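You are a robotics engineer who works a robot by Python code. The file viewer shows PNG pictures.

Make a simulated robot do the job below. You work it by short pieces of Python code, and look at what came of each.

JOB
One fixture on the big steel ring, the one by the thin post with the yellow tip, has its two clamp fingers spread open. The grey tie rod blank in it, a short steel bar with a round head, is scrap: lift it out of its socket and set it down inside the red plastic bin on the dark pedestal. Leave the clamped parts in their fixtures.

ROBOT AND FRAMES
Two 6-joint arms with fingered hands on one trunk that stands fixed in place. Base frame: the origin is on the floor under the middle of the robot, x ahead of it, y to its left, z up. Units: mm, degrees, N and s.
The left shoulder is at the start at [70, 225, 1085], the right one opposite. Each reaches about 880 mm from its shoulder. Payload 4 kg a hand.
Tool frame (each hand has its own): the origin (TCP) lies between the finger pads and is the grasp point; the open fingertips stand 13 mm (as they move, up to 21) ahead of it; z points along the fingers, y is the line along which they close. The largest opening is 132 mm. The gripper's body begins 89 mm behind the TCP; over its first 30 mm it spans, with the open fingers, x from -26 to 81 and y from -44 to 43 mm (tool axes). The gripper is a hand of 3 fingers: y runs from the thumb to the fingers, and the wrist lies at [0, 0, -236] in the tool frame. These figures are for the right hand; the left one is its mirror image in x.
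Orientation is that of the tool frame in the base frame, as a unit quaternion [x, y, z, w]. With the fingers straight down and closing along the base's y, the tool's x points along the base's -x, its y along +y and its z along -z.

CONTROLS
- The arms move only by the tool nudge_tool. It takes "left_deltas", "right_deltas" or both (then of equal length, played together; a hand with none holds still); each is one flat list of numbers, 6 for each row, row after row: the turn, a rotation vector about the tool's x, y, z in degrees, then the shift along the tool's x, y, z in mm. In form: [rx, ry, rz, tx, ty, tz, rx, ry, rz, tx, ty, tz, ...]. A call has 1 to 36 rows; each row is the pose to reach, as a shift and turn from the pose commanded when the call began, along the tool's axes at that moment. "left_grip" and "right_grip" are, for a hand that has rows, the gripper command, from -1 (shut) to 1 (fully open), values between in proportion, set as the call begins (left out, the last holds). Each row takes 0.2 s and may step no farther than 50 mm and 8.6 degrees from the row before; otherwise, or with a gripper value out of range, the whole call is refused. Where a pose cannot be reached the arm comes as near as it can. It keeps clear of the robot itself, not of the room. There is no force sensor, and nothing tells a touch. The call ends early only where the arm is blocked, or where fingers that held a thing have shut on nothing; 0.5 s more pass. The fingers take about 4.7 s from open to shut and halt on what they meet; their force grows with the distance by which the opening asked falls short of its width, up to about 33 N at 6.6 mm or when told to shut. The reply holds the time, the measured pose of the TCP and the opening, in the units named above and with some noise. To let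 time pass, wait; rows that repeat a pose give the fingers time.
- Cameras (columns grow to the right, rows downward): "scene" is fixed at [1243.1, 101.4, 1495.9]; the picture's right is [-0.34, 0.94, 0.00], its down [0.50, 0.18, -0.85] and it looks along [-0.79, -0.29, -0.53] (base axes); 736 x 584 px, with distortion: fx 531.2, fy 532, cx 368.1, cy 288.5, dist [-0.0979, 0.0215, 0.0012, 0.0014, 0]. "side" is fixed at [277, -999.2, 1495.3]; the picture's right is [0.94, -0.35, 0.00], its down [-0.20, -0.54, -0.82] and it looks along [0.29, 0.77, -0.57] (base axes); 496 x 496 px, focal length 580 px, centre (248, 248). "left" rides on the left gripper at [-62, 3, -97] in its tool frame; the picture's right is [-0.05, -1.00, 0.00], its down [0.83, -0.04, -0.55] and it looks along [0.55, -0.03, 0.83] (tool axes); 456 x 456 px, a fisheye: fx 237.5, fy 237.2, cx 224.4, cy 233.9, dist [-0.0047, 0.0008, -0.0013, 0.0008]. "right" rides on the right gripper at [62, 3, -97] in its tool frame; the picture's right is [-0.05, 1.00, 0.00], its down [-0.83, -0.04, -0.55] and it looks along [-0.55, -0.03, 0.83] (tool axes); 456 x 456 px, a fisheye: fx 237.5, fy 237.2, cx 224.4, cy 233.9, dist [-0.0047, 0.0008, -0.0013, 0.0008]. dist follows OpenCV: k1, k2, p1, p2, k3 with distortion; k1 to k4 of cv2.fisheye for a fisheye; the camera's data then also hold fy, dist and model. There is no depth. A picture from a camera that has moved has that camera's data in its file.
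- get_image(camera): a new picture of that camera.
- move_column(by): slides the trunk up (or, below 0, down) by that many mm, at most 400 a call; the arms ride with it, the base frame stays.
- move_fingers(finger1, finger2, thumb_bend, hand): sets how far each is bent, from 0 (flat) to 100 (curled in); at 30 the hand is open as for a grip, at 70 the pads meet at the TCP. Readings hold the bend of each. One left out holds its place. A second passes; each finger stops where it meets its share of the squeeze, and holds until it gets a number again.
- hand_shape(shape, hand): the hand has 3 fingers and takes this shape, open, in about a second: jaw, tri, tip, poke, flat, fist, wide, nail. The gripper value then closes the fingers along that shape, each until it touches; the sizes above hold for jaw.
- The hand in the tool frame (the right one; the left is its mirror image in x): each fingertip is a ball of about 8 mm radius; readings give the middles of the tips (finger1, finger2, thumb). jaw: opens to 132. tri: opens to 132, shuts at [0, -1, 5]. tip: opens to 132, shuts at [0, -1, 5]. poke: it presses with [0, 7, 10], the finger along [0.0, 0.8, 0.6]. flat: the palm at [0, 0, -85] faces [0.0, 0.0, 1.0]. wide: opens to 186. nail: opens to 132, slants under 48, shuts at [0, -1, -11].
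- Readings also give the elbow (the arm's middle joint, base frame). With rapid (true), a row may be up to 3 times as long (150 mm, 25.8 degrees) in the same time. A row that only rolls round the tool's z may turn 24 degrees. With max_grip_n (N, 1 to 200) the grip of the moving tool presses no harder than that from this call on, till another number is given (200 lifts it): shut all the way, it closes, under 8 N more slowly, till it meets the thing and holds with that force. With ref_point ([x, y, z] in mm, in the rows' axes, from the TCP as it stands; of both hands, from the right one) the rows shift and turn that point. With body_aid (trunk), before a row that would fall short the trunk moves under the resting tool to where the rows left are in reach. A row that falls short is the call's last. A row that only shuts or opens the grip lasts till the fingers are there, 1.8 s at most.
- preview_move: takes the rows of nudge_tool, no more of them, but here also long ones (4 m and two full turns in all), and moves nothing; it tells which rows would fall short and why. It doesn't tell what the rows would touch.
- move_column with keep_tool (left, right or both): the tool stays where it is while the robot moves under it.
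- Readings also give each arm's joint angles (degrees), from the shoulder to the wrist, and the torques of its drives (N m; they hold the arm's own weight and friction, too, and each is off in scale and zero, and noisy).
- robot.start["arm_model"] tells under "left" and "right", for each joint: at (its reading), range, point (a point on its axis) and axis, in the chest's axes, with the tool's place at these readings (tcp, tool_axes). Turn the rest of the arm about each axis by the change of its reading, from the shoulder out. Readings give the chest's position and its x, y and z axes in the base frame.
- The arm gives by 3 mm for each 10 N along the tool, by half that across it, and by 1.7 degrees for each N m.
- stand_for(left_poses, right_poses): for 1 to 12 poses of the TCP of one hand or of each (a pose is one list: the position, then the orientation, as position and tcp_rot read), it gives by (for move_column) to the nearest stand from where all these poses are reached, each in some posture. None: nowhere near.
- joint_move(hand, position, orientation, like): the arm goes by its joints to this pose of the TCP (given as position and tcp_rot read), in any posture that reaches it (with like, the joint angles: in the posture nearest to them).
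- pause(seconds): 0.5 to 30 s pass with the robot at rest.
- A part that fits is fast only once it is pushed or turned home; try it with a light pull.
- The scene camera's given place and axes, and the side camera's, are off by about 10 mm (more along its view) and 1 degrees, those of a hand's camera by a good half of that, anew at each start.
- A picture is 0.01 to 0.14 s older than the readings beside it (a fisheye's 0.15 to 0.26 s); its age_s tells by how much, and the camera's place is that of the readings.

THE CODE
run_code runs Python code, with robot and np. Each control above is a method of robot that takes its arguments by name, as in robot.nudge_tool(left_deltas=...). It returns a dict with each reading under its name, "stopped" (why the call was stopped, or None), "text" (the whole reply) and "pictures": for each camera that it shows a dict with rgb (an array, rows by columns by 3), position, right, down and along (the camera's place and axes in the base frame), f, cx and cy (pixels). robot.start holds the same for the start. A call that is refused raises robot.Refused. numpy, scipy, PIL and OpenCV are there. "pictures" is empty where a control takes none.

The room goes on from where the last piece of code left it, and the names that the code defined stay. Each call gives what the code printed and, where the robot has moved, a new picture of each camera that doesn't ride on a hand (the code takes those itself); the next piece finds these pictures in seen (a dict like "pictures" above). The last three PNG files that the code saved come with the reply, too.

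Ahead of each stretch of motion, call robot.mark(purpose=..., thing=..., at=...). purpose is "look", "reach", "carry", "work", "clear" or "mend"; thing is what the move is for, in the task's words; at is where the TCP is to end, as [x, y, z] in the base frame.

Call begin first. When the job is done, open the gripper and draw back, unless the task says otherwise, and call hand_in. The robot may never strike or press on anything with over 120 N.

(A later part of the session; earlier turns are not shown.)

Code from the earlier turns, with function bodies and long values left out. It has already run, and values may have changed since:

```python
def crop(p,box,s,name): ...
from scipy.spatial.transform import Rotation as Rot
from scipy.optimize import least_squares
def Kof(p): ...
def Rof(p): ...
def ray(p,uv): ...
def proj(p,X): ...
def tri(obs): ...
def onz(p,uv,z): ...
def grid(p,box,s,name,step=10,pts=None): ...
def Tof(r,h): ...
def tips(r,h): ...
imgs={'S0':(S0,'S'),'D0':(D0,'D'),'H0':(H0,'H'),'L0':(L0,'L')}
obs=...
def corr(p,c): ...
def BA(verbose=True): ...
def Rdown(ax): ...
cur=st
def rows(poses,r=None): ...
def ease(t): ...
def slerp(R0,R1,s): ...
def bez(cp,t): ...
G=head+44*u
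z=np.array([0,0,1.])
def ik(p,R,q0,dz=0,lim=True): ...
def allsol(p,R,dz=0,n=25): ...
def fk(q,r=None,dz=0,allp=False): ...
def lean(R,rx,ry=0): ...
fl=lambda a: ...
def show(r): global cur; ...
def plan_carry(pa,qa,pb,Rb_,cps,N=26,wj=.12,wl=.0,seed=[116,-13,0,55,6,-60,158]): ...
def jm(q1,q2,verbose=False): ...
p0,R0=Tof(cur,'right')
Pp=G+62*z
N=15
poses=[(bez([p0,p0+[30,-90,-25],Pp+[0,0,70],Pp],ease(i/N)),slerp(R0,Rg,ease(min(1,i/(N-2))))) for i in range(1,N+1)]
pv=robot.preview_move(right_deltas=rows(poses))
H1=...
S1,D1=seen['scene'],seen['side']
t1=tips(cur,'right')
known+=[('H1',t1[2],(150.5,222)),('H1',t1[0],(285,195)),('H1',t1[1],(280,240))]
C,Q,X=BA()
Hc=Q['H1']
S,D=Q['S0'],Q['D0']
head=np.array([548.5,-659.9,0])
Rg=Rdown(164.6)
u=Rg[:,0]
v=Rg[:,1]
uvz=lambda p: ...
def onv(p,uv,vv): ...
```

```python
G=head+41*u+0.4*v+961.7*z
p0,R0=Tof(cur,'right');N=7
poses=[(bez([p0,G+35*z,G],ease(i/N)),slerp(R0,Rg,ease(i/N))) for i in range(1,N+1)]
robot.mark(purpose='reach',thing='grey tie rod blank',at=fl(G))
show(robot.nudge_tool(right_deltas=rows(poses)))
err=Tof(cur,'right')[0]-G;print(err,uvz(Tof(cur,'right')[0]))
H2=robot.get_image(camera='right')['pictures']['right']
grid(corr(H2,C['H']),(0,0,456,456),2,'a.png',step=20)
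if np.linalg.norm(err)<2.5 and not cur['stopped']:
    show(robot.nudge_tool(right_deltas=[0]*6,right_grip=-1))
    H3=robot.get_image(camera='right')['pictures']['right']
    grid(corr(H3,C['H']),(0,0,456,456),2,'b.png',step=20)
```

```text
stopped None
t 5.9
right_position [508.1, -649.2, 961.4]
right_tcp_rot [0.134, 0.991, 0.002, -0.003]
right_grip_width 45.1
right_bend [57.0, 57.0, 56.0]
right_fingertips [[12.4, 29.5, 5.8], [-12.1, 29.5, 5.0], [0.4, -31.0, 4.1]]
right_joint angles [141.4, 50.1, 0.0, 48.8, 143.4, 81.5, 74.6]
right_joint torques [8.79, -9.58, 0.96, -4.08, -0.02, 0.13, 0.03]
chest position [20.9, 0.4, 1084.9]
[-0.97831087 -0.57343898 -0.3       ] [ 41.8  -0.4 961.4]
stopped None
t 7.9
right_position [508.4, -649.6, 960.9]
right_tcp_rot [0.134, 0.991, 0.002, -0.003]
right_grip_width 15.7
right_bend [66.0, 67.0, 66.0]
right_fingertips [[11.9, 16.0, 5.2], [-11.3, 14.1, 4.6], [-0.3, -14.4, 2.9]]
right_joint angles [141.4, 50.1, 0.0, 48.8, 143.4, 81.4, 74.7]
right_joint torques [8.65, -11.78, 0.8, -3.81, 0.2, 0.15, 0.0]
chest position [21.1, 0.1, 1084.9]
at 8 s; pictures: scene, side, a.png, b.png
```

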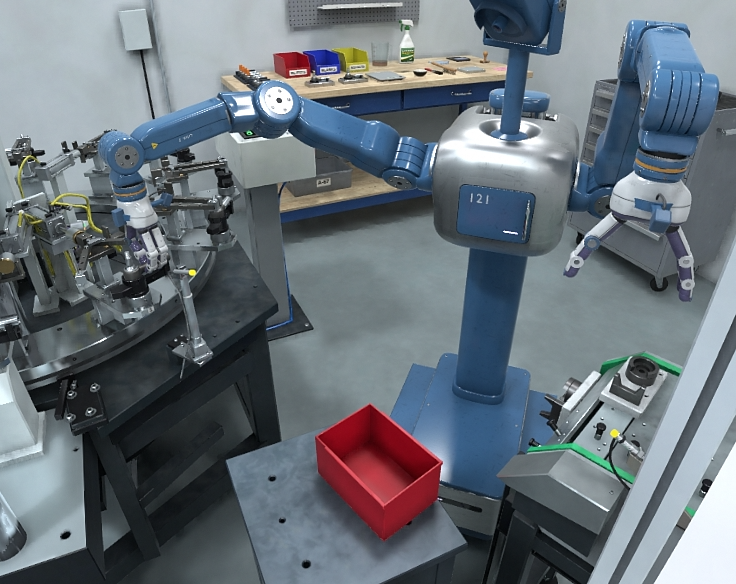

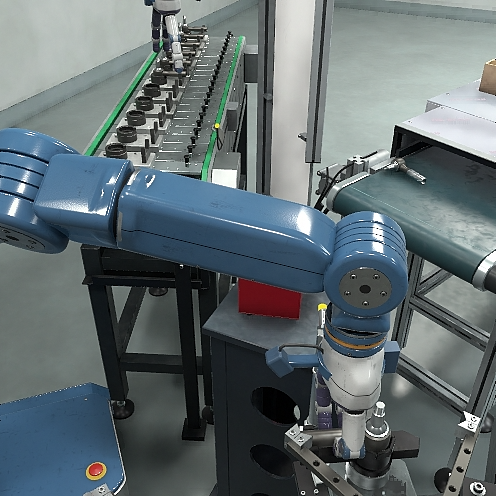

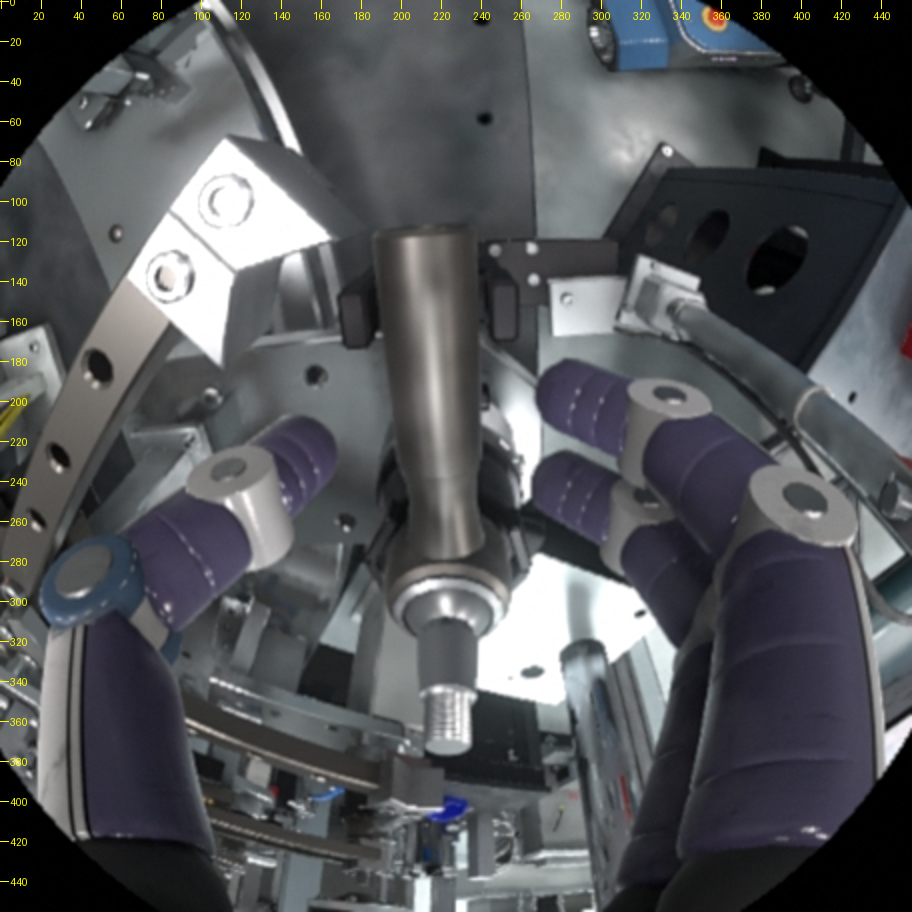

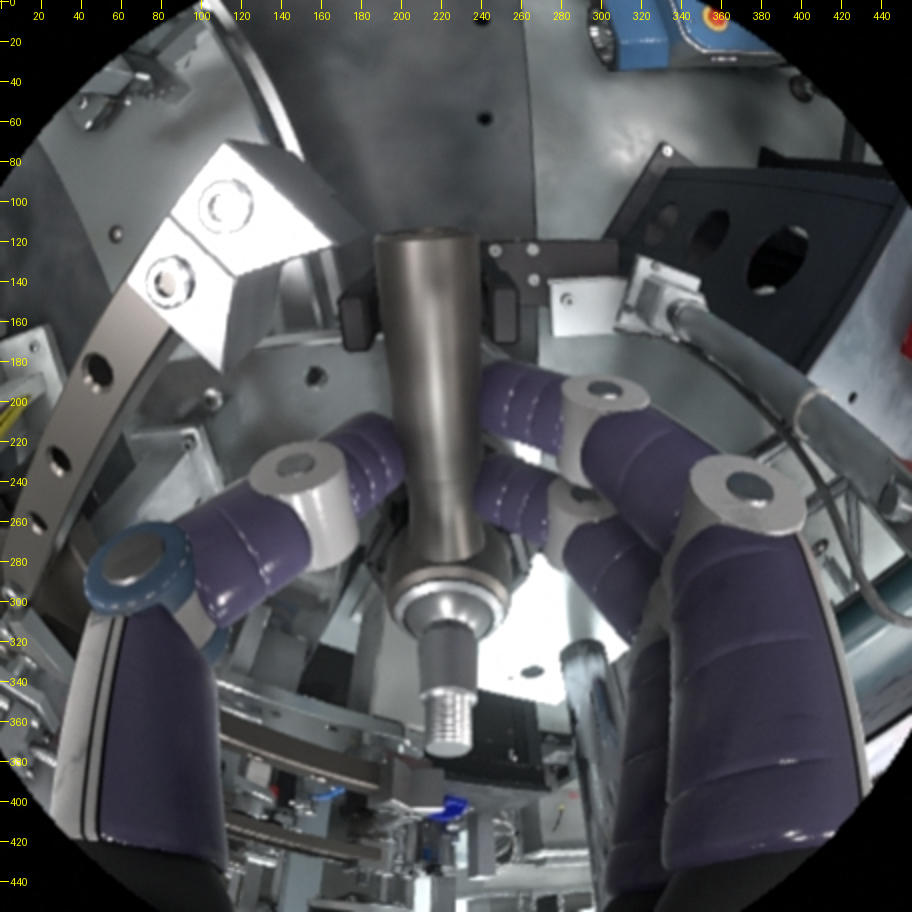

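```python
rg=cur
p0,R0=Tof(cur,'right')
hs=[2,6,12,19,28,38,47,54,57]
poses=[(p0+h*z+(7*v-3*u)*np.clip((h-14)/43,0,1),R0) for h in hs]
robot.mark(purpose='carry',thing='grey tie rod blank',at=fl(poses[-1][0]))
show(robot.nudge_tool(right_deltas=rows(poses)))
H4=robot.get_image(camera='right')['pictures']['right']
grid(H4,(0,0,456,456),2,'a.png',step=20)
S4=corr(robot.get_image(camera='scene')['pictures']['scene'],C['S']);D4=corr(robot.get_image(camera='side')['pictures']['side'],C['D'])
grid(S4,(95,195,205,305),9,'b.png');grid(D4,(290,340,440,480),7,'c.png')
```

```text
stopped None
t 10.6
right_position [512.3, -642.9, 1017.6]
right_tcp_rot [0.133, 0.991, 0.001, -0.004]
right_grip_width 15.8
right_bend [66.0, 67.0, 66.0]
right_fingertips [[11.8, 14.4, 5.7], [-11.3, 14.1, 4.6], [-0.3, -14.4, 2.9]]
right_joint angles [141.5, 46.2, 0.0, 41.4, 146.2, 89.3, 72.7]
right_joint torques [11.12, -10.89, 0.24, -4.66, -0.12, -0.1, -0.01]
chest position [21.4, -0.0, 1084.9]
at 11 s; pictures: scene, side, a.png, b.png, c.png
```

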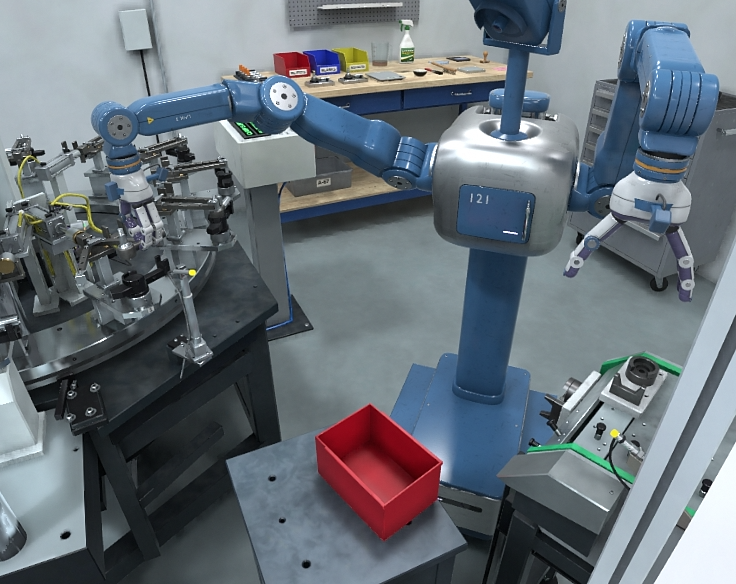

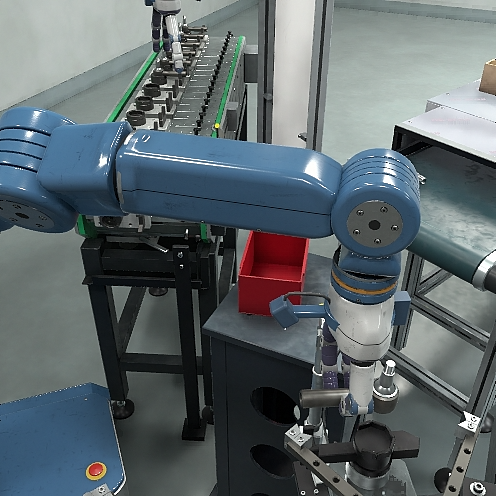

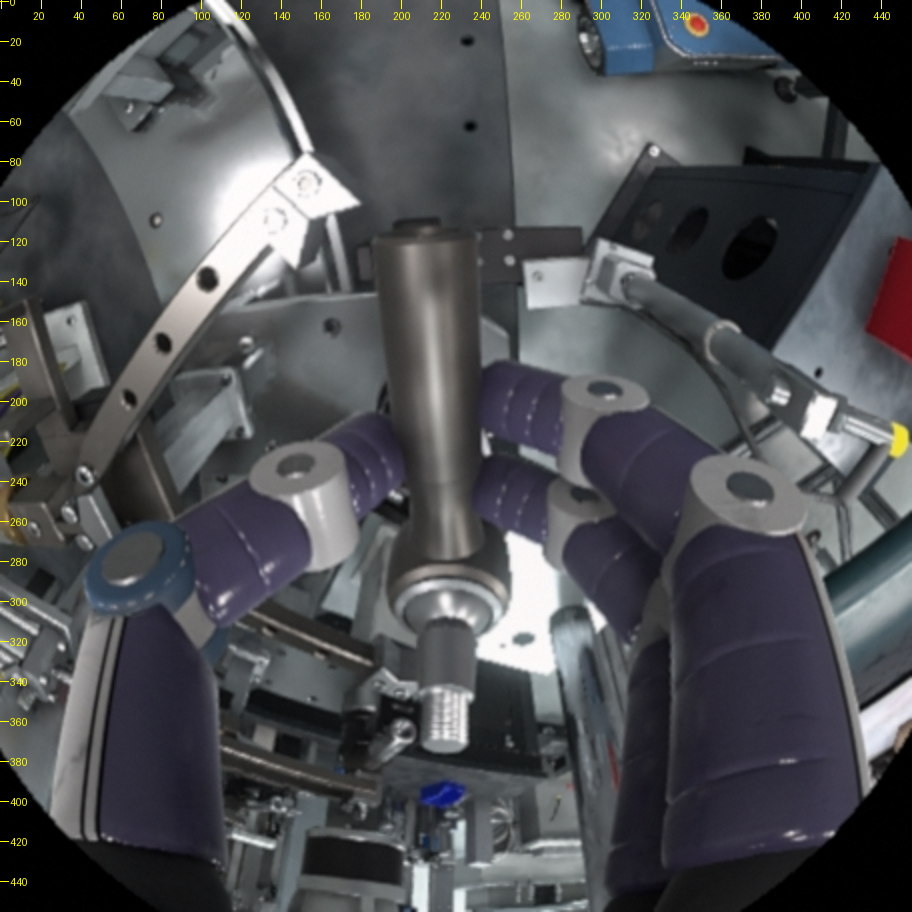

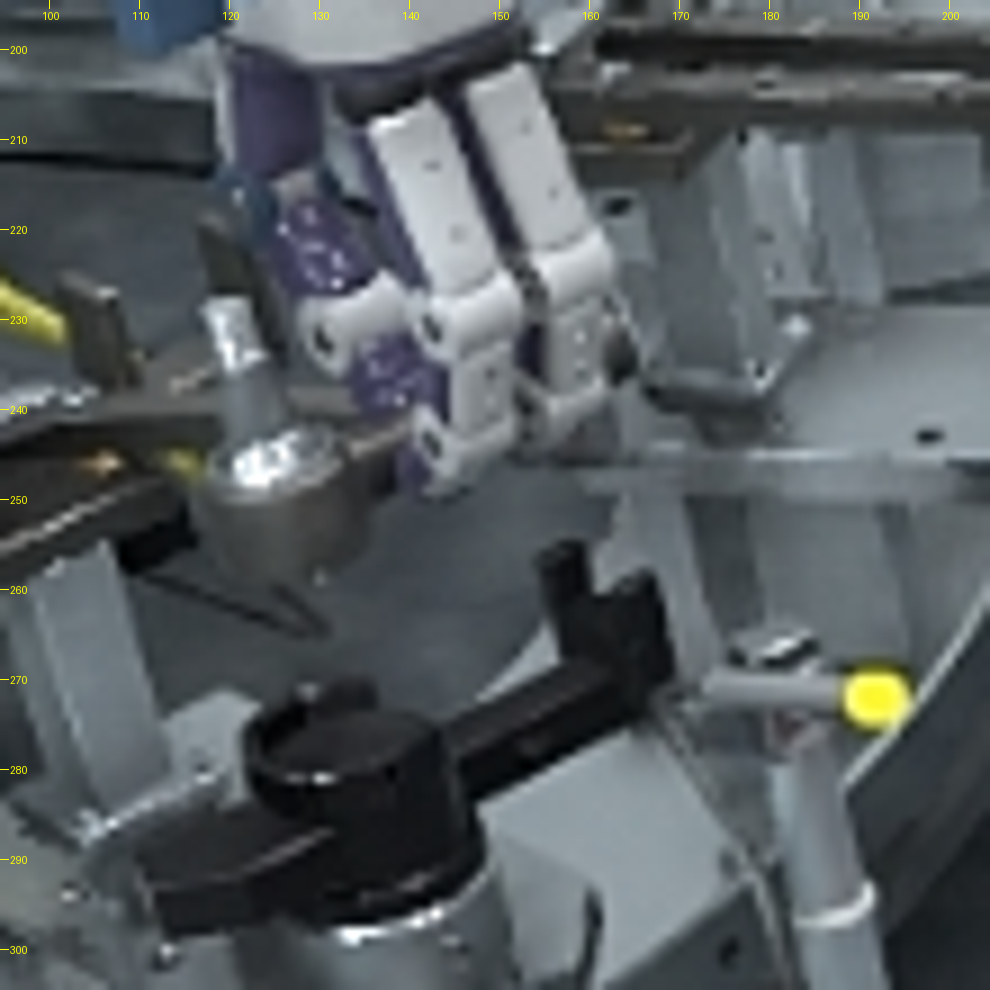

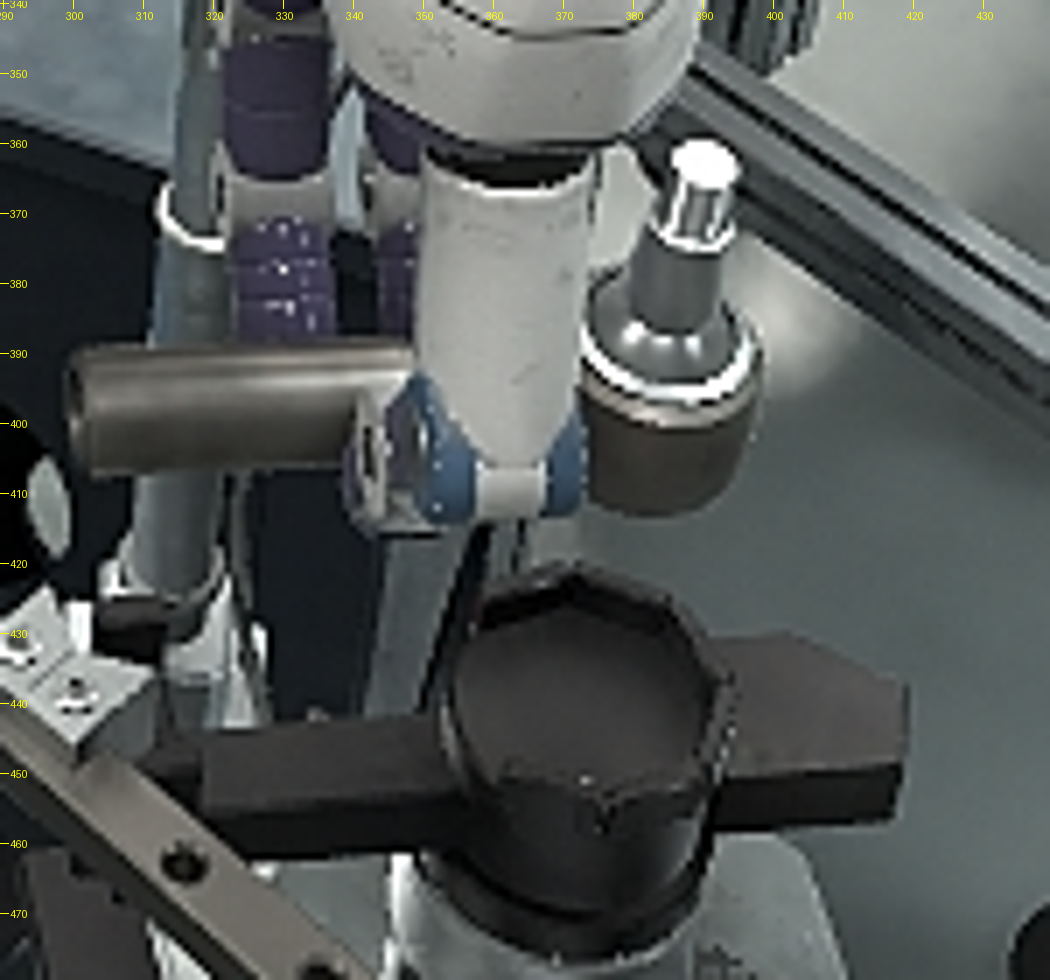

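```python
pa,Ra=Tof(cur,'right');qa=np.array(cur['right_joint angles']);print('fk err',fk(qa)[0]-pa)
ht=tri([(S4,(125,246)),(D4,(385,389))]);print(ht,Ra.T@(ht[0]-pa))
for zb in (13,15,17):
  for rb in (12,14):
    ring=[pa+Ra@[-41.5+rb*np.cos(a),rb*np.sin(a),zb] for a in np.linspace(0,6.28,60)]
    print(zb,rb,proj(D4,ring)[:,1].max().round(1),proj(S4,ring)[:,1].max().round(1))
Bc=np.mean([X[k] for k in ('bA','bB','bC','bD')],0)
e1=(X['bA']+X['bB']-X['bC']-X['bD']);e1[2]=0;Lb=np.linalg.norm(e1)/2;e1/=np.linalg.norm(e1);n=np.cross(z,e1)
print(Bc,e1,n,Lb,(X['bA']-X['bB'])@n)
sph=[(-41.5,0,17),(45,9,0),(45,-9,0),(22,48,0),(-22,48,0),(12,-50,0),(-12,-50,0)]
for yaw in (295,300,305,310):
    R=Rdown(yaw);c=np.array([R@[a,b,0] for a,b,_ in sph]);r_=np.array([s[2] for s in sph])
    print(yaw,'across',(c@n-r_).min().round(1),(c@n+r_).max().round(1),'along',(c@e1-r_).min().round(1),(c@e1+r_).max().round(1))
Rb=Rdown(303);pb=np.array([Bc[0],Bc[1],865])+10*e1+4*n
cps=[pa+[2,15,75],np.array([530,-480,1180.]),np.array([620,-340,900.]),pb+[0,-40,55]]
Qc=plan_carry(pa,qa,pb,Rb,cps,wj=.3,wl=.12)
path=[fk(q) for q in Qc]
for i,(q,(p,R)) in enumerate(zip(Qc,path)): print(i,q.round(),p.round(),round(np.degrees(np.arccos(min(1,-R[2,2])))),'low',min((p+R@[a,b,c])[2] for a,b,c in [(-58,0,15),(-41,16,15),(-41,-16,15),(45,9,12),(45,-9,12),(20,35,0),(-20,35,0)]).round())
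for i in (15,16,17): print(i,jm(Qc[i],Qc[-1]))
```

```text
fk err [0.99694944 0.10340723 0.41193076]
(array([ 554.2, -655. , 1024.2]), [array([-0.5,  0.1]), array([-0.9, -0.3])]) [-43.5521283   -0.61797093  -6.9577462 ]
13 12 409.9 257.8
13 14 411.5 258.3
15 12 411.2 258.7
15 14 412.7 259.2
17 12 412.4 259.5
17 14 413.9 260.1
[669.54293279 -93.91752887 796.86953734] [-0.49852559 -0.86687498  0.        ] [ 0.86687498 -0.49852559  0.        ] 179.33835360040442 124.46919290863497
295 across -51.0 42.0 along -47.8 51.9
300 across -52.9 43.4 along -49.3 52.6
305 across -54.6 44.6 along -50.4 52.8
310 across -56.0 45.4 along -51.1 52.6
0 [142.  46.   0.  41. 146.  89.  73.] [ 513. -643. 1018.] 0 low 1002.0
1 [144.  45.   0.  43. 145.  90.  72.] [ 513. -638. 1032.] 1 low 1016.0
2 [146.  44.   0.  45. 143.  90.  72.] [ 514. -630. 1046.] 2 low 1030.0
3 [149.  43.   0.  49. 141.  89.  72.] [ 516. -619. 1058.] 4 low 1042.0
4 [152.  42.   0.  53. 139.  88.  72.] [ 519. -605. 1067.] 6 low 1051.0
5 [154.  40.   0.  59. 137.  86.  72.] [ 522. -588. 1074.] 8 low 1057.0
6 [157.  38.   0.  64. 135.  83.  72.] [ 527. -570. 1078.] 11 low 1060.0
7 [159.  36.   0.  70. 134.  80.  72.] [ 533. -549. 1078.] 13 low 1059.0
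8 [161.  34.   0.  76. 132.  76.  72.] [ 539. -527. 1075.] 16 low 1056.0
9 [162.  31.   0.  82. 131.  71.  72.] [ 546. -504. 1069.] 19 low 1050.0
10 [163.  28.   0.  89. 129.  66.  73.] [ 554. -479. 1061.] 23 low 1041.0
11 [164.  25.   0.  95. 127.  59.  75.] [ 563. -454. 1050.] 26 low 1029.0
12 [164.  22.   0. 101. 124.  51.  76.] [ 572. -427. 1037.] 30 low 1016.0
13 [165.  19.   0. 107. 119.  42.  79.] [ 581. -400. 1023.] 33 low 1002.0
14 [164.  16.   0. 112. 112.  34.  84.] [ 591. -373. 1008.] 37 low 986.0
15 [163.  13.   0. 116. 103.  26.  90.] [ 600. -345.  992.] 39 low 969.0
16 [161.  11.   0. 117.  92.  19.  97.] [ 610. -318.  976.] 41 low 953.0
17 [158.   9.   0. 118.  79.  12. 106.] [ 619. -290.  961.] 41 low 938.0
18 [155.   7.   0. 116.  65.   7. 115.] [ 628. -263.  947.] 40 low 924.0
19 [152.   4.   0. 113.  52.   1. 124.] [ 637. -236.  933.] 38 low 911.0
20 [149.   1.   0. 109.  40.  -7. 132.] [ 644. -211.  921.] 35 low 899.0
21 [146.  -2.   0. 102.  30. -15. 140.] [ 651. -187.  910.] 29 low 889.0
22 [142.  -5.   0.  94.  23. -26. 145.] [ 657. -165.  900.] 23 low 880.0
23 [137.  -8.   0.  85.  17. -37. 149.] [ 662. -145.  892.] 16 low 872.0
24 [132. -11.   0.  75.  13. -47. 152.] [ 665. -128.  883.] 9 low 865.0
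25 [127. -12.   0.  65.  10. -57. 154.] [ 667. -115.  874.] 4 low 858.0
26 [122. -13.   0.  58.   8. -63. 155.] [ 668. -105.  865.] 0 low 850.0
15 {'dev': np.float64(142.0), 'zmin': np.float64(865.0), 'xmax': np.float64(751.0), 'tilt': 51, 'len': np.float64(444.0), 'straight': np.float64(280.0)}
16 {'dev': np.float64(109.0), 'zmin': np.float64(865.0), 'xmax': np.float64(730.0), 'tilt': 47, 'len': np.float64(363.0), 'straight': np.float64(247.0)}
17 {'dev': np.float64(79.0), 'zmin': np.float64(865.0), 'xmax': np.float64(711.0), 'tilt': 43, 'len': np.float64(288.0), 'straight': np.float64(214.0)}
at 11 s; pictures: none, as the robot has not moved
```

```python
from scipy.interpolate import CubicSpline
cs=CubicSpline(np.arange(len(Qc)),Qc);N=18
poses=[fk(cs(16*ease(i/N))) for i in range(1,N+1)]
pb=np.array([Bc[0],Bc[1],860])+10*e1+5.5*n
qb,_=ik(pb,Rb,Qc[-1])
pv=robot.preview_move(right_deltas=rows(poses));print(pv['text'])
if 'fall short' not in pv['text']:
    robot.mark(purpose='carry',thing='grey tie rod blank',at=fl(pb))
    show(robot.nudge_tool(right_deltas=rows(poses)))
    chk=jm(np.array(cur['right_joint angles']),qb);print(chk)
    if not cur['stopped'] and cur['right_grip_width']>13 and chk['dev']<160:
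        try: show(robot.joint_move(hand='right',position=fl(pb),orientation=fl(Rot.from_matrix(Rb).as_quat()),like=fl(qb)))
        except robot.Refused as ex: print('refused',ex)
    H5=robot.get_image(camera='right')['pictures']['right']
    grid(corr(H5,C['H']),(0,0,456,456),2,'a.png',step=20,pts=[X[k] for k in ('bA','bB','bC','bD','h1','h2','h3')])
```

```text
every row is in reach
right fingertips at the last pose, as now bent (base frame): [[601.0, -326.0, 962.0], [610.0, -304.0, 964.0], [624.0, -324.0, 982.0]]
Traceback (most recent call last):
  File "code25", line 10, in <module>
    show(robot.nudge_tool(right_deltas=rows(poses)))
         ~~~~~~~~~~~~~~~~^^^^^^^^^^^^^^^^^^^^^^^^^^
Refused: row 11 steps farther than a row can; nothing moved
at 11 s; pictures: scene, side
```

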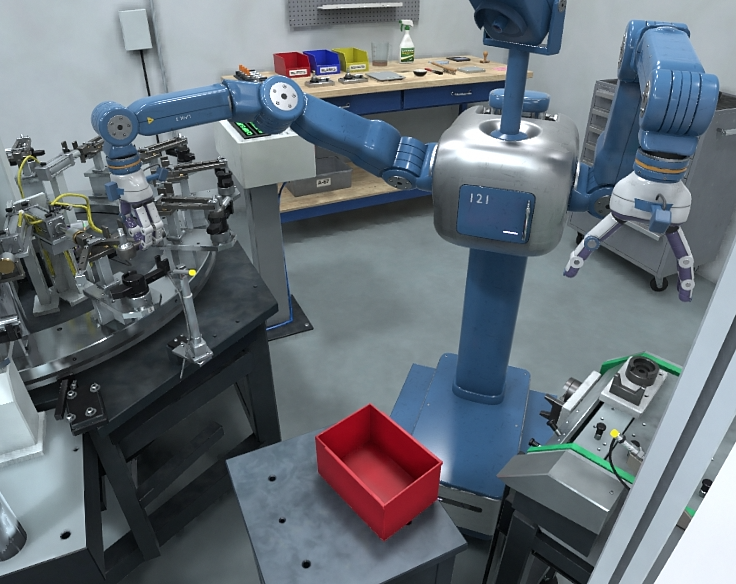

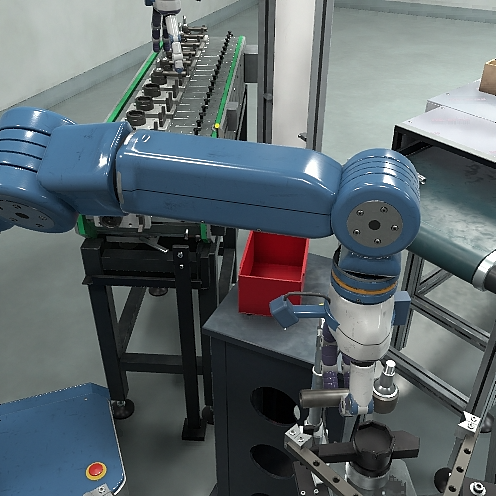

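```python
N=23
poses=[fk(cs(16*ease(i/N))) for i in range(1,N+1)]
d=np.diff(np.vstack([np.zeros(6),np.reshape(rows(poses),(-1,6))]),axis=0);print(np.linalg.norm(d[:,:3],axis=1).max(),np.linalg.norm(d[:,3:],axis=1).max())
pv=robot.preview_move(right_deltas=rows(poses));print(pv['text'])
if 'fall short' not in pv['text']:
    robot.mark(purpose='carry',thing='grey tie rod blank',at=fl(pb))
    show(robot.nudge_tool(right_deltas=rows(poses)))
    chk=jm(np.array(cur['right_joint angles']),qb);print(chk)
    if not cur['stopped'] and cur['right_grip_width']>13 and chk['dev']<160:
        try: show(robot.joint_move(hand='right',position=fl(pb),orientation=fl(Rot.from_matrix(Rb).as_quat()),like=fl(qb)))
        except robot.Refused as ex: print('refused',ex)
    H5=robot.get_image(camera='right')['pictures']['right']
    grid(corr(H5,C['H']),(0,0,456,456),2,'a.png',step=20,pts=[X[k] for k in ('bA','bB','bC','bD','h1','h2','h3')])
```

```text
7.043914323726545 29.215171709233548
every row is in reach
right fingertips at the last pose, as now bent (base frame): [[601.0, -326.0, 962.0], [610.0, -304.0, 964.0], [624.0, -324.0, 982.0]]
stopped None
t 16.5
right_position [613.9, -317.0, 974.9]
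right_tcp_rot [-0.51, 0.787, -0.281, 0.203]
right_grip_width 15.6
right_bend [66.0, 67.0, 66.0]
right_fingertips [[12.2, 14.9, 4.4], [-11.3, 14.1, 4.6], [-0.3, -14.4, 2.9]]
right_joint angles [159.8, 10.3, 0.0, 116.7, 92.1, 18.7, 97.7]
right_joint torques [9.9, -1.14, 0.85, -5.45, -0.32, 0.28, 0.21]
chest position [20.2, -0.2, 1084.0]
{'dev': np.float64(109.0), 'zmin': np.float64(859.0), 'xmax': np.float64(731.0), 'tilt': 47, 'len': np.float64(364.0), 'straight': np.float64(248.0)}
refused it found no way there; nothing moved
at 17 s; pictures: scene, side, a.png
```

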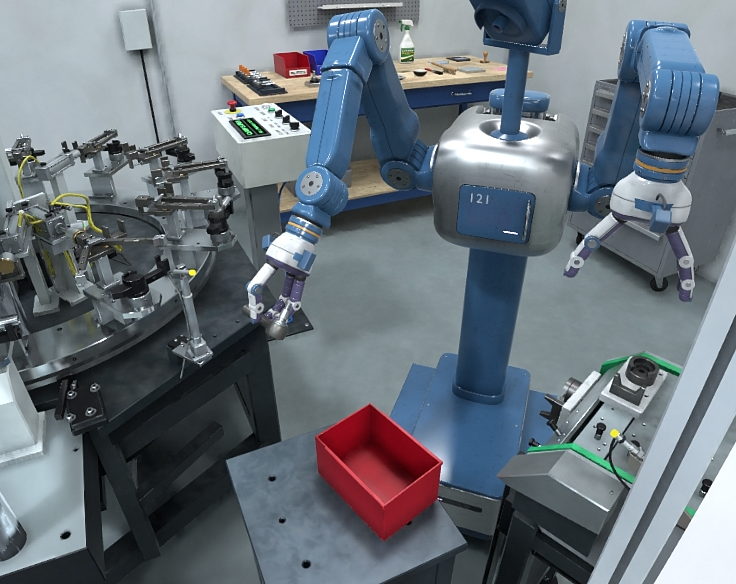

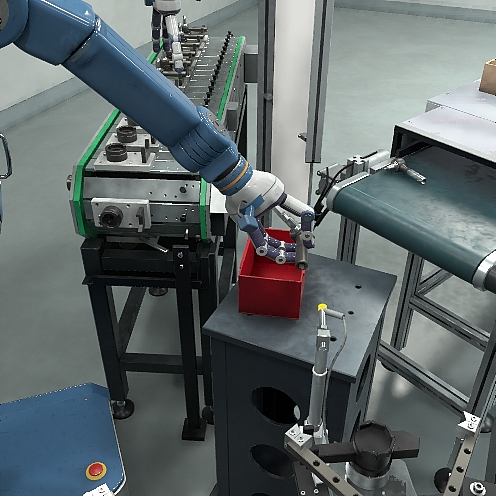

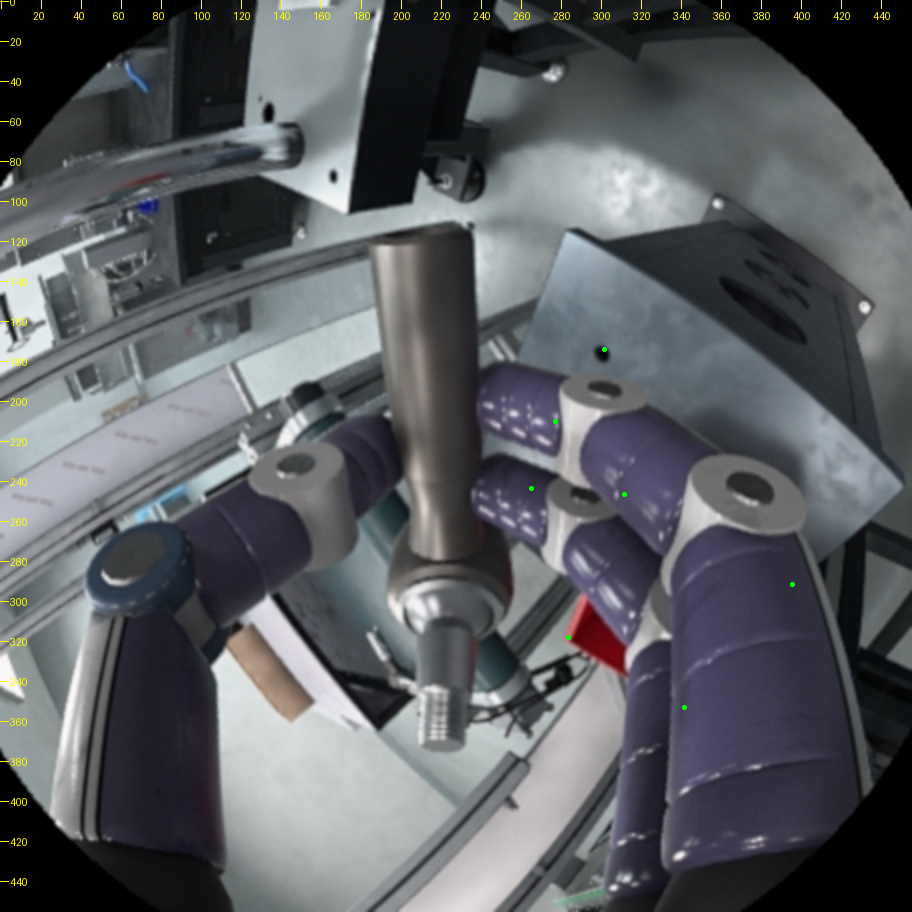

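```python
for i in (24,23,22,21):
    p,R=path[i];print(i,jm(np.array(cur['right_joint angles']),Qc[i]))
    try:
        show(robot.joint_move(hand='right',position=fl(p),orientation=fl(Rot.from_matrix(R).as_quat()),like=fl(Qc[i])));i_at=i;break
    except robot.Refused as ex: print('refused',ex)
H5=robot.get_image(camera='right')['pictures']['right']
grid(corr(H5,C['H']),(0,0,456,456),2,'a.png',step=20,pts=[X[k] for k in ('bA','bB','bC','bD','h1','h2','h3')])
```

```text
24 {'dev': np.float64(87.0), 'zmin': np.float64(882.0), 'xmax': np.float64(710.0), 'tilt': 46, 'len': np.float64(303.0), 'straight': np.float64(217.0)}
refused it found no way there; nothing moved
23 {'dev': np.float64(73.0), 'zmin': np.float64(891.0), 'xmax': np.float64(697.0), 'tilt': 45, 'len': np.float64(264.0), 'straight': np.float64(198.0)}
refused it found no way there; nothing moved
22 {'dev': np.float64(57.0), 'zmin': np.float64(900.0), 'xmax': np.float64(682.0), 'tilt': 45, 'len': np.float64(222.0), 'straight': np.float64(176.0)}
refused it found no way there; nothing moved
21 {'dev': np.float64(42.0), 'zmin': np.float64(909.0), 'xmax': np.float64(667.0), 'tilt': 44, 'len': np.float64(180.0), 'straight': np.float64(151.0)}
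refused it found no way there; nothing moved
at 17 s; pictures: scene, side, a.png
```

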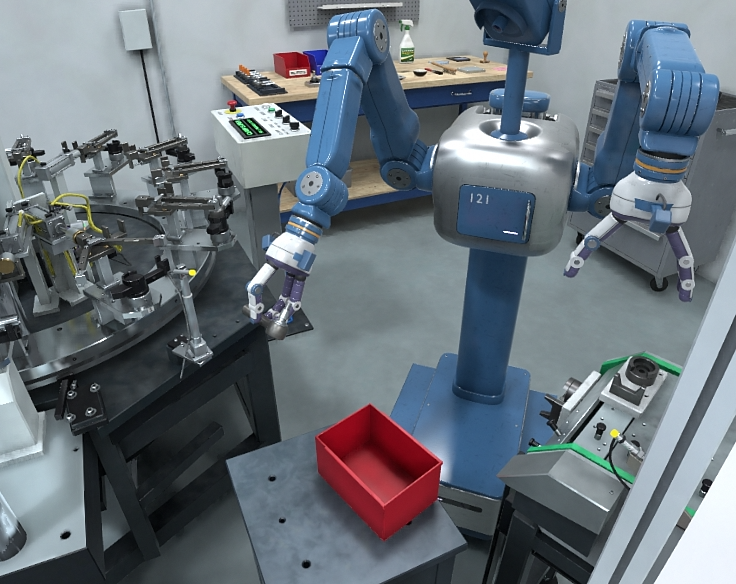

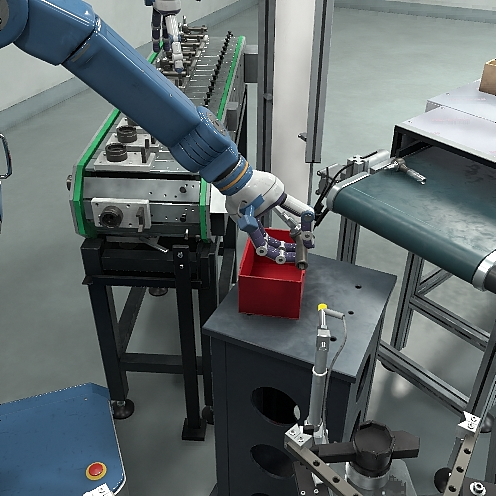

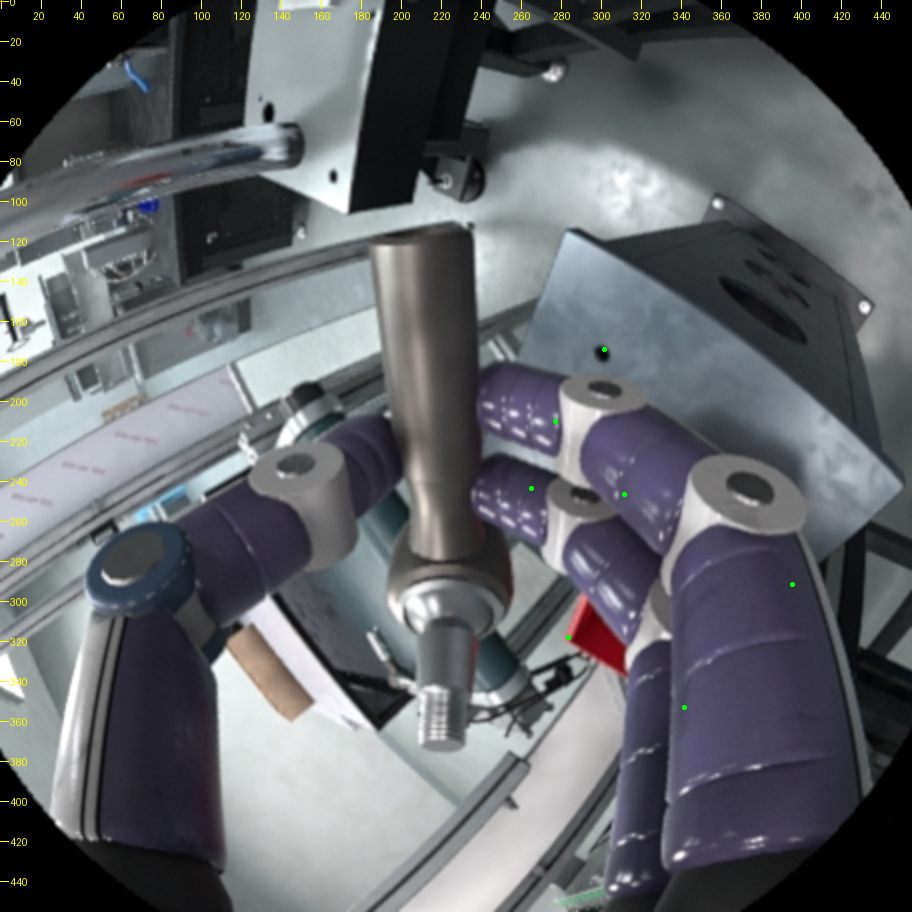

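```python
from scipy.interpolate import PchipInterpolator as PC
qn=np.array(cur['right_joint angles']);pn,Rn=Tof(cur,'right')
pf,Rf=fk(qn);print(pf-pn,np.degrees(Rot.from_matrix(Rf.T@Rn).as_rotvec()))
qb,_=ik(pb,Rb,Qc[-1]);print(qb)
def cross_path(j5c,N=24,s1=.14,s2=.42,a=12):
    ss=np.linspace(0,1,N+1)[1:]
    j5=PC([0,s1,s2,.72,1],[qn[4],j5c+1,j5c-1,qb[4]+.33*(j5c-qb[4]),qb[4]]);j6=PC([0,s1,s2,.72,1],[qn[5],a,-a,-36,qb[5]])
    out=[];q=qn.copy()
    for s in ss:
        p=bez([pn,pn+[12,40,-15],pb+[0,-35,45],pb],s)
        q=q.copy();q[4]=j5(s);q[5]=j6(s);q[6]=(qn[4]+qn[6])+(qb[4]+qb[6]-qn[4]-qn[6])*s-q[4]
        def f(x): qq=q.copy();qq[[0,1,3]]=x;return fk(qq)[0]-p
        q[[0,1,3]]=least_squares(f,q[[0,1,3]]).x;out.append(q)
    return np.array(out)
def steps(poses):
    d=np.diff(np.vstack([np.zeros(6),np.reshape(rows(poses),(-1,6))]),axis=0);return np.linalg.norm(d[:,:3],axis=1).max().round(1),np.linalg.norm(d[:,3:],axis=1).max().round(1)
for j5c in (88,70,55):
    Qx=cross_path(j5c);px=[fk(q) for q in Qx]
    print(j5c,Qx.min(0).round(),Qx.max(0).round(),steps(px),[round(np.degrees(np.arccos(min(1,-R[2,2])))) for p,R in px])
    for pert in [(0,0,0),(1.5,0,0),(-1.5,0,0),(0,1.5,0),(0,-1.5,0)]:
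        E=Rot.from_rotvec(np.radians(pert)).as_matrix()
        r=robot.preview_move(right_deltas=rows([(p,E@R) for p,R in px]+[(pb-140*z,Rb)]));print('  ',pert,r['text'].split('\n')[0][:190])
```

```text
[-1.5827974  -1.16073472 -0.96311237] [-0.05831518 -0.0870785  -0.02099673]
[121.27993433 -13.28849113   0.          56.79805203   7.43703153 -62.87882264 155.12660875]
88 [121. -13.   0.  57.   7. -63.  91.] [159.  21.   0. 117.  91.  17. 155.] (np.float64(6.9), np.float64(12.5)) [41, 40, 40, 40, 40, 41, 42, 44, 45, 46, 47, 47, 45, 42, 38, 33, 28, 24, 19, 15, 11, 7, 3, 0]
   (0, 0, 0) right hand would fall short: row 7, 8, 9, 10, 11, 12, 13, 14, 15, 16, 17, 18, 19, 20, 21, 22, 23, 24, 25 (row 7: the arm can't take that pose from this posture; short by 5.0 mm and 2.0 degre
   (1.5, 0, 0) every row is in reach
   (-1.5, 0, 0) every row is in reach
   (0, 1.5, 0) right hand would fall short: row 7, 8, 9, 10, 11, 12, 13, 14, 15, 16, 17, 18, 19, 20, 21, 22, 23, 24, 25 (row 7: joint 4 at its end (1 is at the shoulder); short by 6.0 mm and 2.0 degrees; a
   (0, -1.5, 0) right hand would fall short: row 7, 8, 9, 10, 11, 12, 13, 14, 15, 16, 17 (row 7: the arm can't take that pose from this posture; short by 8.0 mm and 3.0 degrees; another posture of the arm r
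70 [121. -13.   0.  57.   7. -63. 105.] [160.  20.   0. 118.  84.  17. 155.] (np.float64(6.3), np.float64(12.5)) [42, 42, 42, 42, 42, 42, 42, 43, 43, 44, 44, 43, 40, 37, 33, 28, 24, 20, 16, 13, 9, 6, 3, 0]
   (0, 0, 0) every row is in reach
   (1.5, 0, 0) every row is in reach
   (-1.5, 0, 0) every row is in reach
   (0, 1.5, 0) right hand would fall short: row 7, 8, 9, 10, 11, 12, 13, 14, 15, 16, 17, 18, 19, 20, 21, 22, 23, 24, 25 (row 7: joint 4 at its end (1 is at the shoulder); short by 6.0 mm and 2.0 degrees; a
   (0, -1.5, 0) right hand would fall short: row 7, 8, 9, 10, 11, 12, 13, 14, 15, 16 (row 7: joint 6 at its end (1 is at the shoulder); short by 7.0 mm and 2.0 degrees; another posture of the arm reaches th
55 [121. -13.   0.  57.   7. -63. 111.] [160.  19.   0. 120.  78.  17. 155.] (np.float64(5.7), np.float64(12.5)) [43, 44, 44, 44, 43, 42, 42, 42, 41, 41, 40, 38, 36, 32, 28, 24, 21, 18, 14, 11, 8, 5, 3, 0]
   (0, 0, 0) every row is in reach
   (1.5, 0, 0) every row is in reach
   (-1.5, 0, 0) every row is in reach
   (0, 1.5, 0) right hand would fall short: row 6, 7, 8, 9, 10, 11, 12, 13, 14, 15, 16, 17, 18, 19, 20, 21, 22, 23, 24, 25 (row 6: the arm can't take that pose from this posture; short by 5.0 mm and 2.0 de
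   (0, -1.5, 0) right hand would fall short: row 7, 8, 9, 10, 11, 12, 13, 14 (row 7: joint 6 at its end (1 is at the shoulder); short by 8.0 mm and 2.0 degrees; another posture of the arm reaches the last p
at 17 s; pictures: scene, side
```

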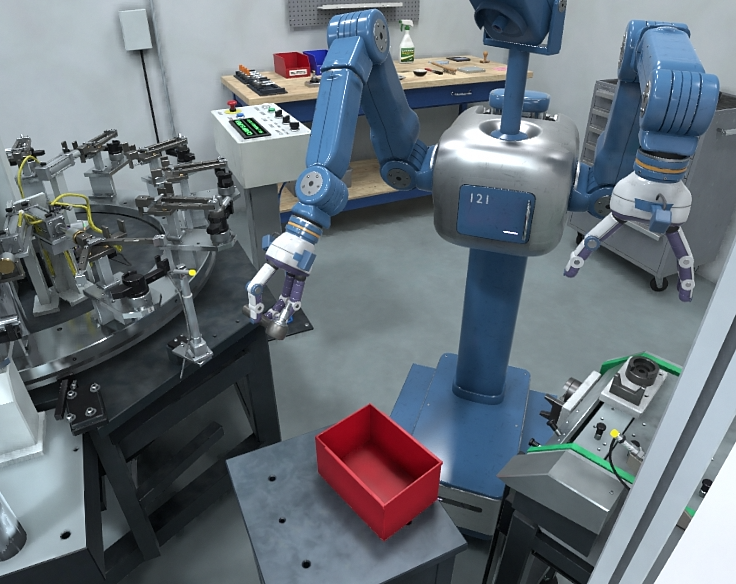

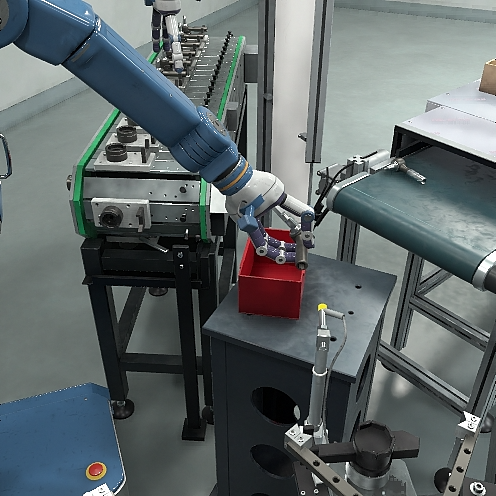

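```python
off=pn-pf
Qd=np.vstack([qn,cross_path(65,N=48)]);cx=CubicSpline(np.linspace(0,1,49),Qd)
s0=np.interp(0,-Qd[:,5],np.linspace(0,1,49));print(s0)
ss=np.r_[.02,.06,.11,.17,s0-.04,s0+.04,.39,.45,.51,.56,.61,.66,.71,.76,.81,.86,.905,.945,.975,.993,1]
px=[(fk(cx(s))[0]+off*(1-s),fk(cx(s))[1]) for s in ss];print(steps(px),cx(ss)[:,5].round())
def pp(e): return [(p,Rot.from_rotvec(np.radians([0,e*np.interp(s,[0,.15,.45,1],[0,1,1,0]),0])).as_matrix()@R) for s,(p,R) in zip(ss,px)]
for e in np.arange(-2,2.1,.25):
    r=robot.preview_move(right_deltas=rows(pp(e)+[(pb-142*z,Rb)]));print(e,r['text'].split('\n')[0][:110])
```

```text
0.2886971339412458
(np.float64(7.4), np.float64(21.4)) [ 18.  16.  14.  10.   4.  -4.  -9. -14. -19. -23. -27. -31. -35. -40. -44. -49. -53. -57. -60. -62. -63.]
-2.0 right hand would fall short: row 6, 7, 8, 9, 10, 11, 12 (row 6: joint 6 at its end (1 is at the shoulder); sho
-1.75 right hand would fall short: row 6, 7, 8, 9, 10, 11, 12 (row 6: joint 6 at its end (1 is at the shoulder); sho
-1.5 right hand would fall short: row 6, 7, 8, 9, 10, 11, 12 (row 6: the arm can't take that pose from this posture
-1.25 right hand would fall short: row 6, 7, 8, 9, 10, 11 (row 6: the arm can't take that pose from this posture; sh
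-1.0 right hand would fall short: row 6, 7, 8, 9, 10, 11 (row 6: the arm can't take that pose from this posture; sh
-0.75 right hand would fall short: row 6, 7, 8, 9, 10, 11 (row 6: the arm can't take that pose from this posture; sh
-0.5 every row is in reach
-0.25 every row is in reach
0.0 every row is in reach
0.25 every row is in reach
0.5 right hand would fall short: row 6, 7, 8, 9, 10, 11, 12, 13, 14, 15, 16, 17, 18, 19, 20, 21, 22 (row 6: the ar
0.75 right hand would fall short: row 6, 7, 8, 9, 10, 11, 12, 13, 14, 15, 16, 17, 18, 19, 20, 21, 22 (row 6: the ar
1.0 right hand would fall short: row 6, 7, 8, 9, 10, 11, 12, 13, 14, 15, 16, 17, 18, 19, 20, 21, 22 (row 6: the ar
1.25 right hand would fall short: row 6, 7, 8, 9, 10, 11, 12, 13, 14, 15, 16, 17, 18, 19, 20, 21, 22 (row 6: the ar
1.5 right hand would fall short: row 5, 6, 7, 8, 9, 10, 11, 12, 13, 14, 15, 16, 17, 18, 19, 20, 21, 22 (row 5: the
1.75 right hand would fall short: row 5, 6, 7, 8, 9, 10, 11, 12, 13, 14, 15, 16, 17, 18, 19, 20, 21, 22 (row 5: the
2.0 right hand would fall short: row 5, 6, 7, 8, 9, 10, 11, 12, 13, 14, 15, 16, 17, 18, 19, 20, 21, 22 (row 5: the
at 17 s; pictures: scene, side
```

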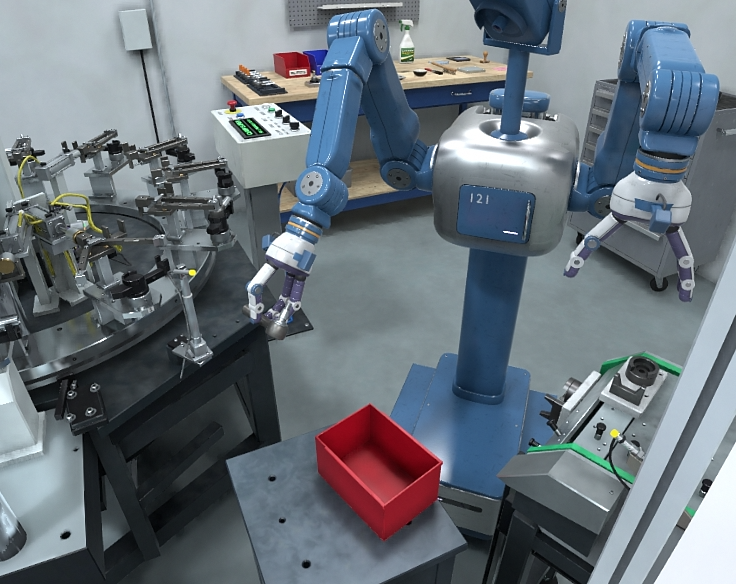

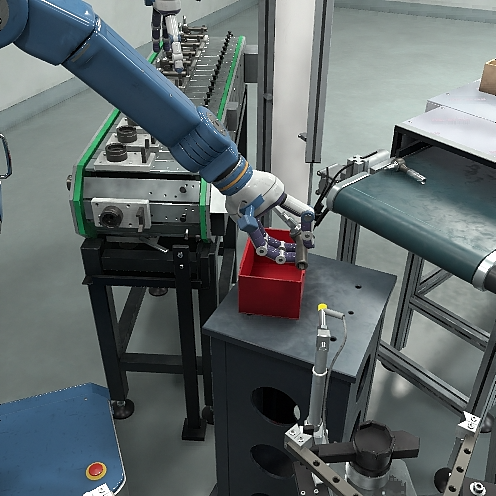

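```python
robot.mark(purpose='carry',thing='grey tie rod blank',at=fl(pb))
r=robot.nudge_tool(right_deltas=rows(pp(-.15)));show(r);print(r['text'][:300])
H5=robot.get_image(camera='right')['pictures']['right']
grid(corr(H5,C['H']),(0,0,456,456),2,'a.png',step=20,pts=[X[k] for k in ('bA','bB','bC','bD','h1','h2','h3')])
```

```text
stopped None
t 21.1
right_position [667.5, -107.6, 859.6]
right_tcp_rot [0.879, -0.477, 0.005, 0.002]
right_grip_width 15.8
right_bend [66.0, 67.0, 66.0]
right_fingertips [[12.2, 14.9, 4.4], [-11.3, 14.1, 4.6], [-0.3, -14.4, 2.9]]
right_joint angles [122.1, -13.4, 0.0, 58.6, 7.3, -61.5, 155.1]
right_joint torques [16.75, 3.31, 1.23, -6.16, 0.07, 0.12, 0.2]
chest position [20.1, -0.0, 1084.0]
t: 21.1
left_position: [547.6, 224.6, 1126.9]
left_tcp_rot: [0.0, 1.0, 0.001, -0.002]
left_grip_width: 132.0
left_shape: jaw
left_bend: [30.0, 30.0, 30.0]
left_fingertips: [[-11.4, 74.6, 5.5], [12.0, 73.9, 4.4], [-0.5, -74.8, 4.5]]
left_joint angles: [161.1, 0.0, 0.0, 77.8, 0.0, -82.4, 90.0]
left_jo
at 21 s; pictures: scene, side, a.png
```

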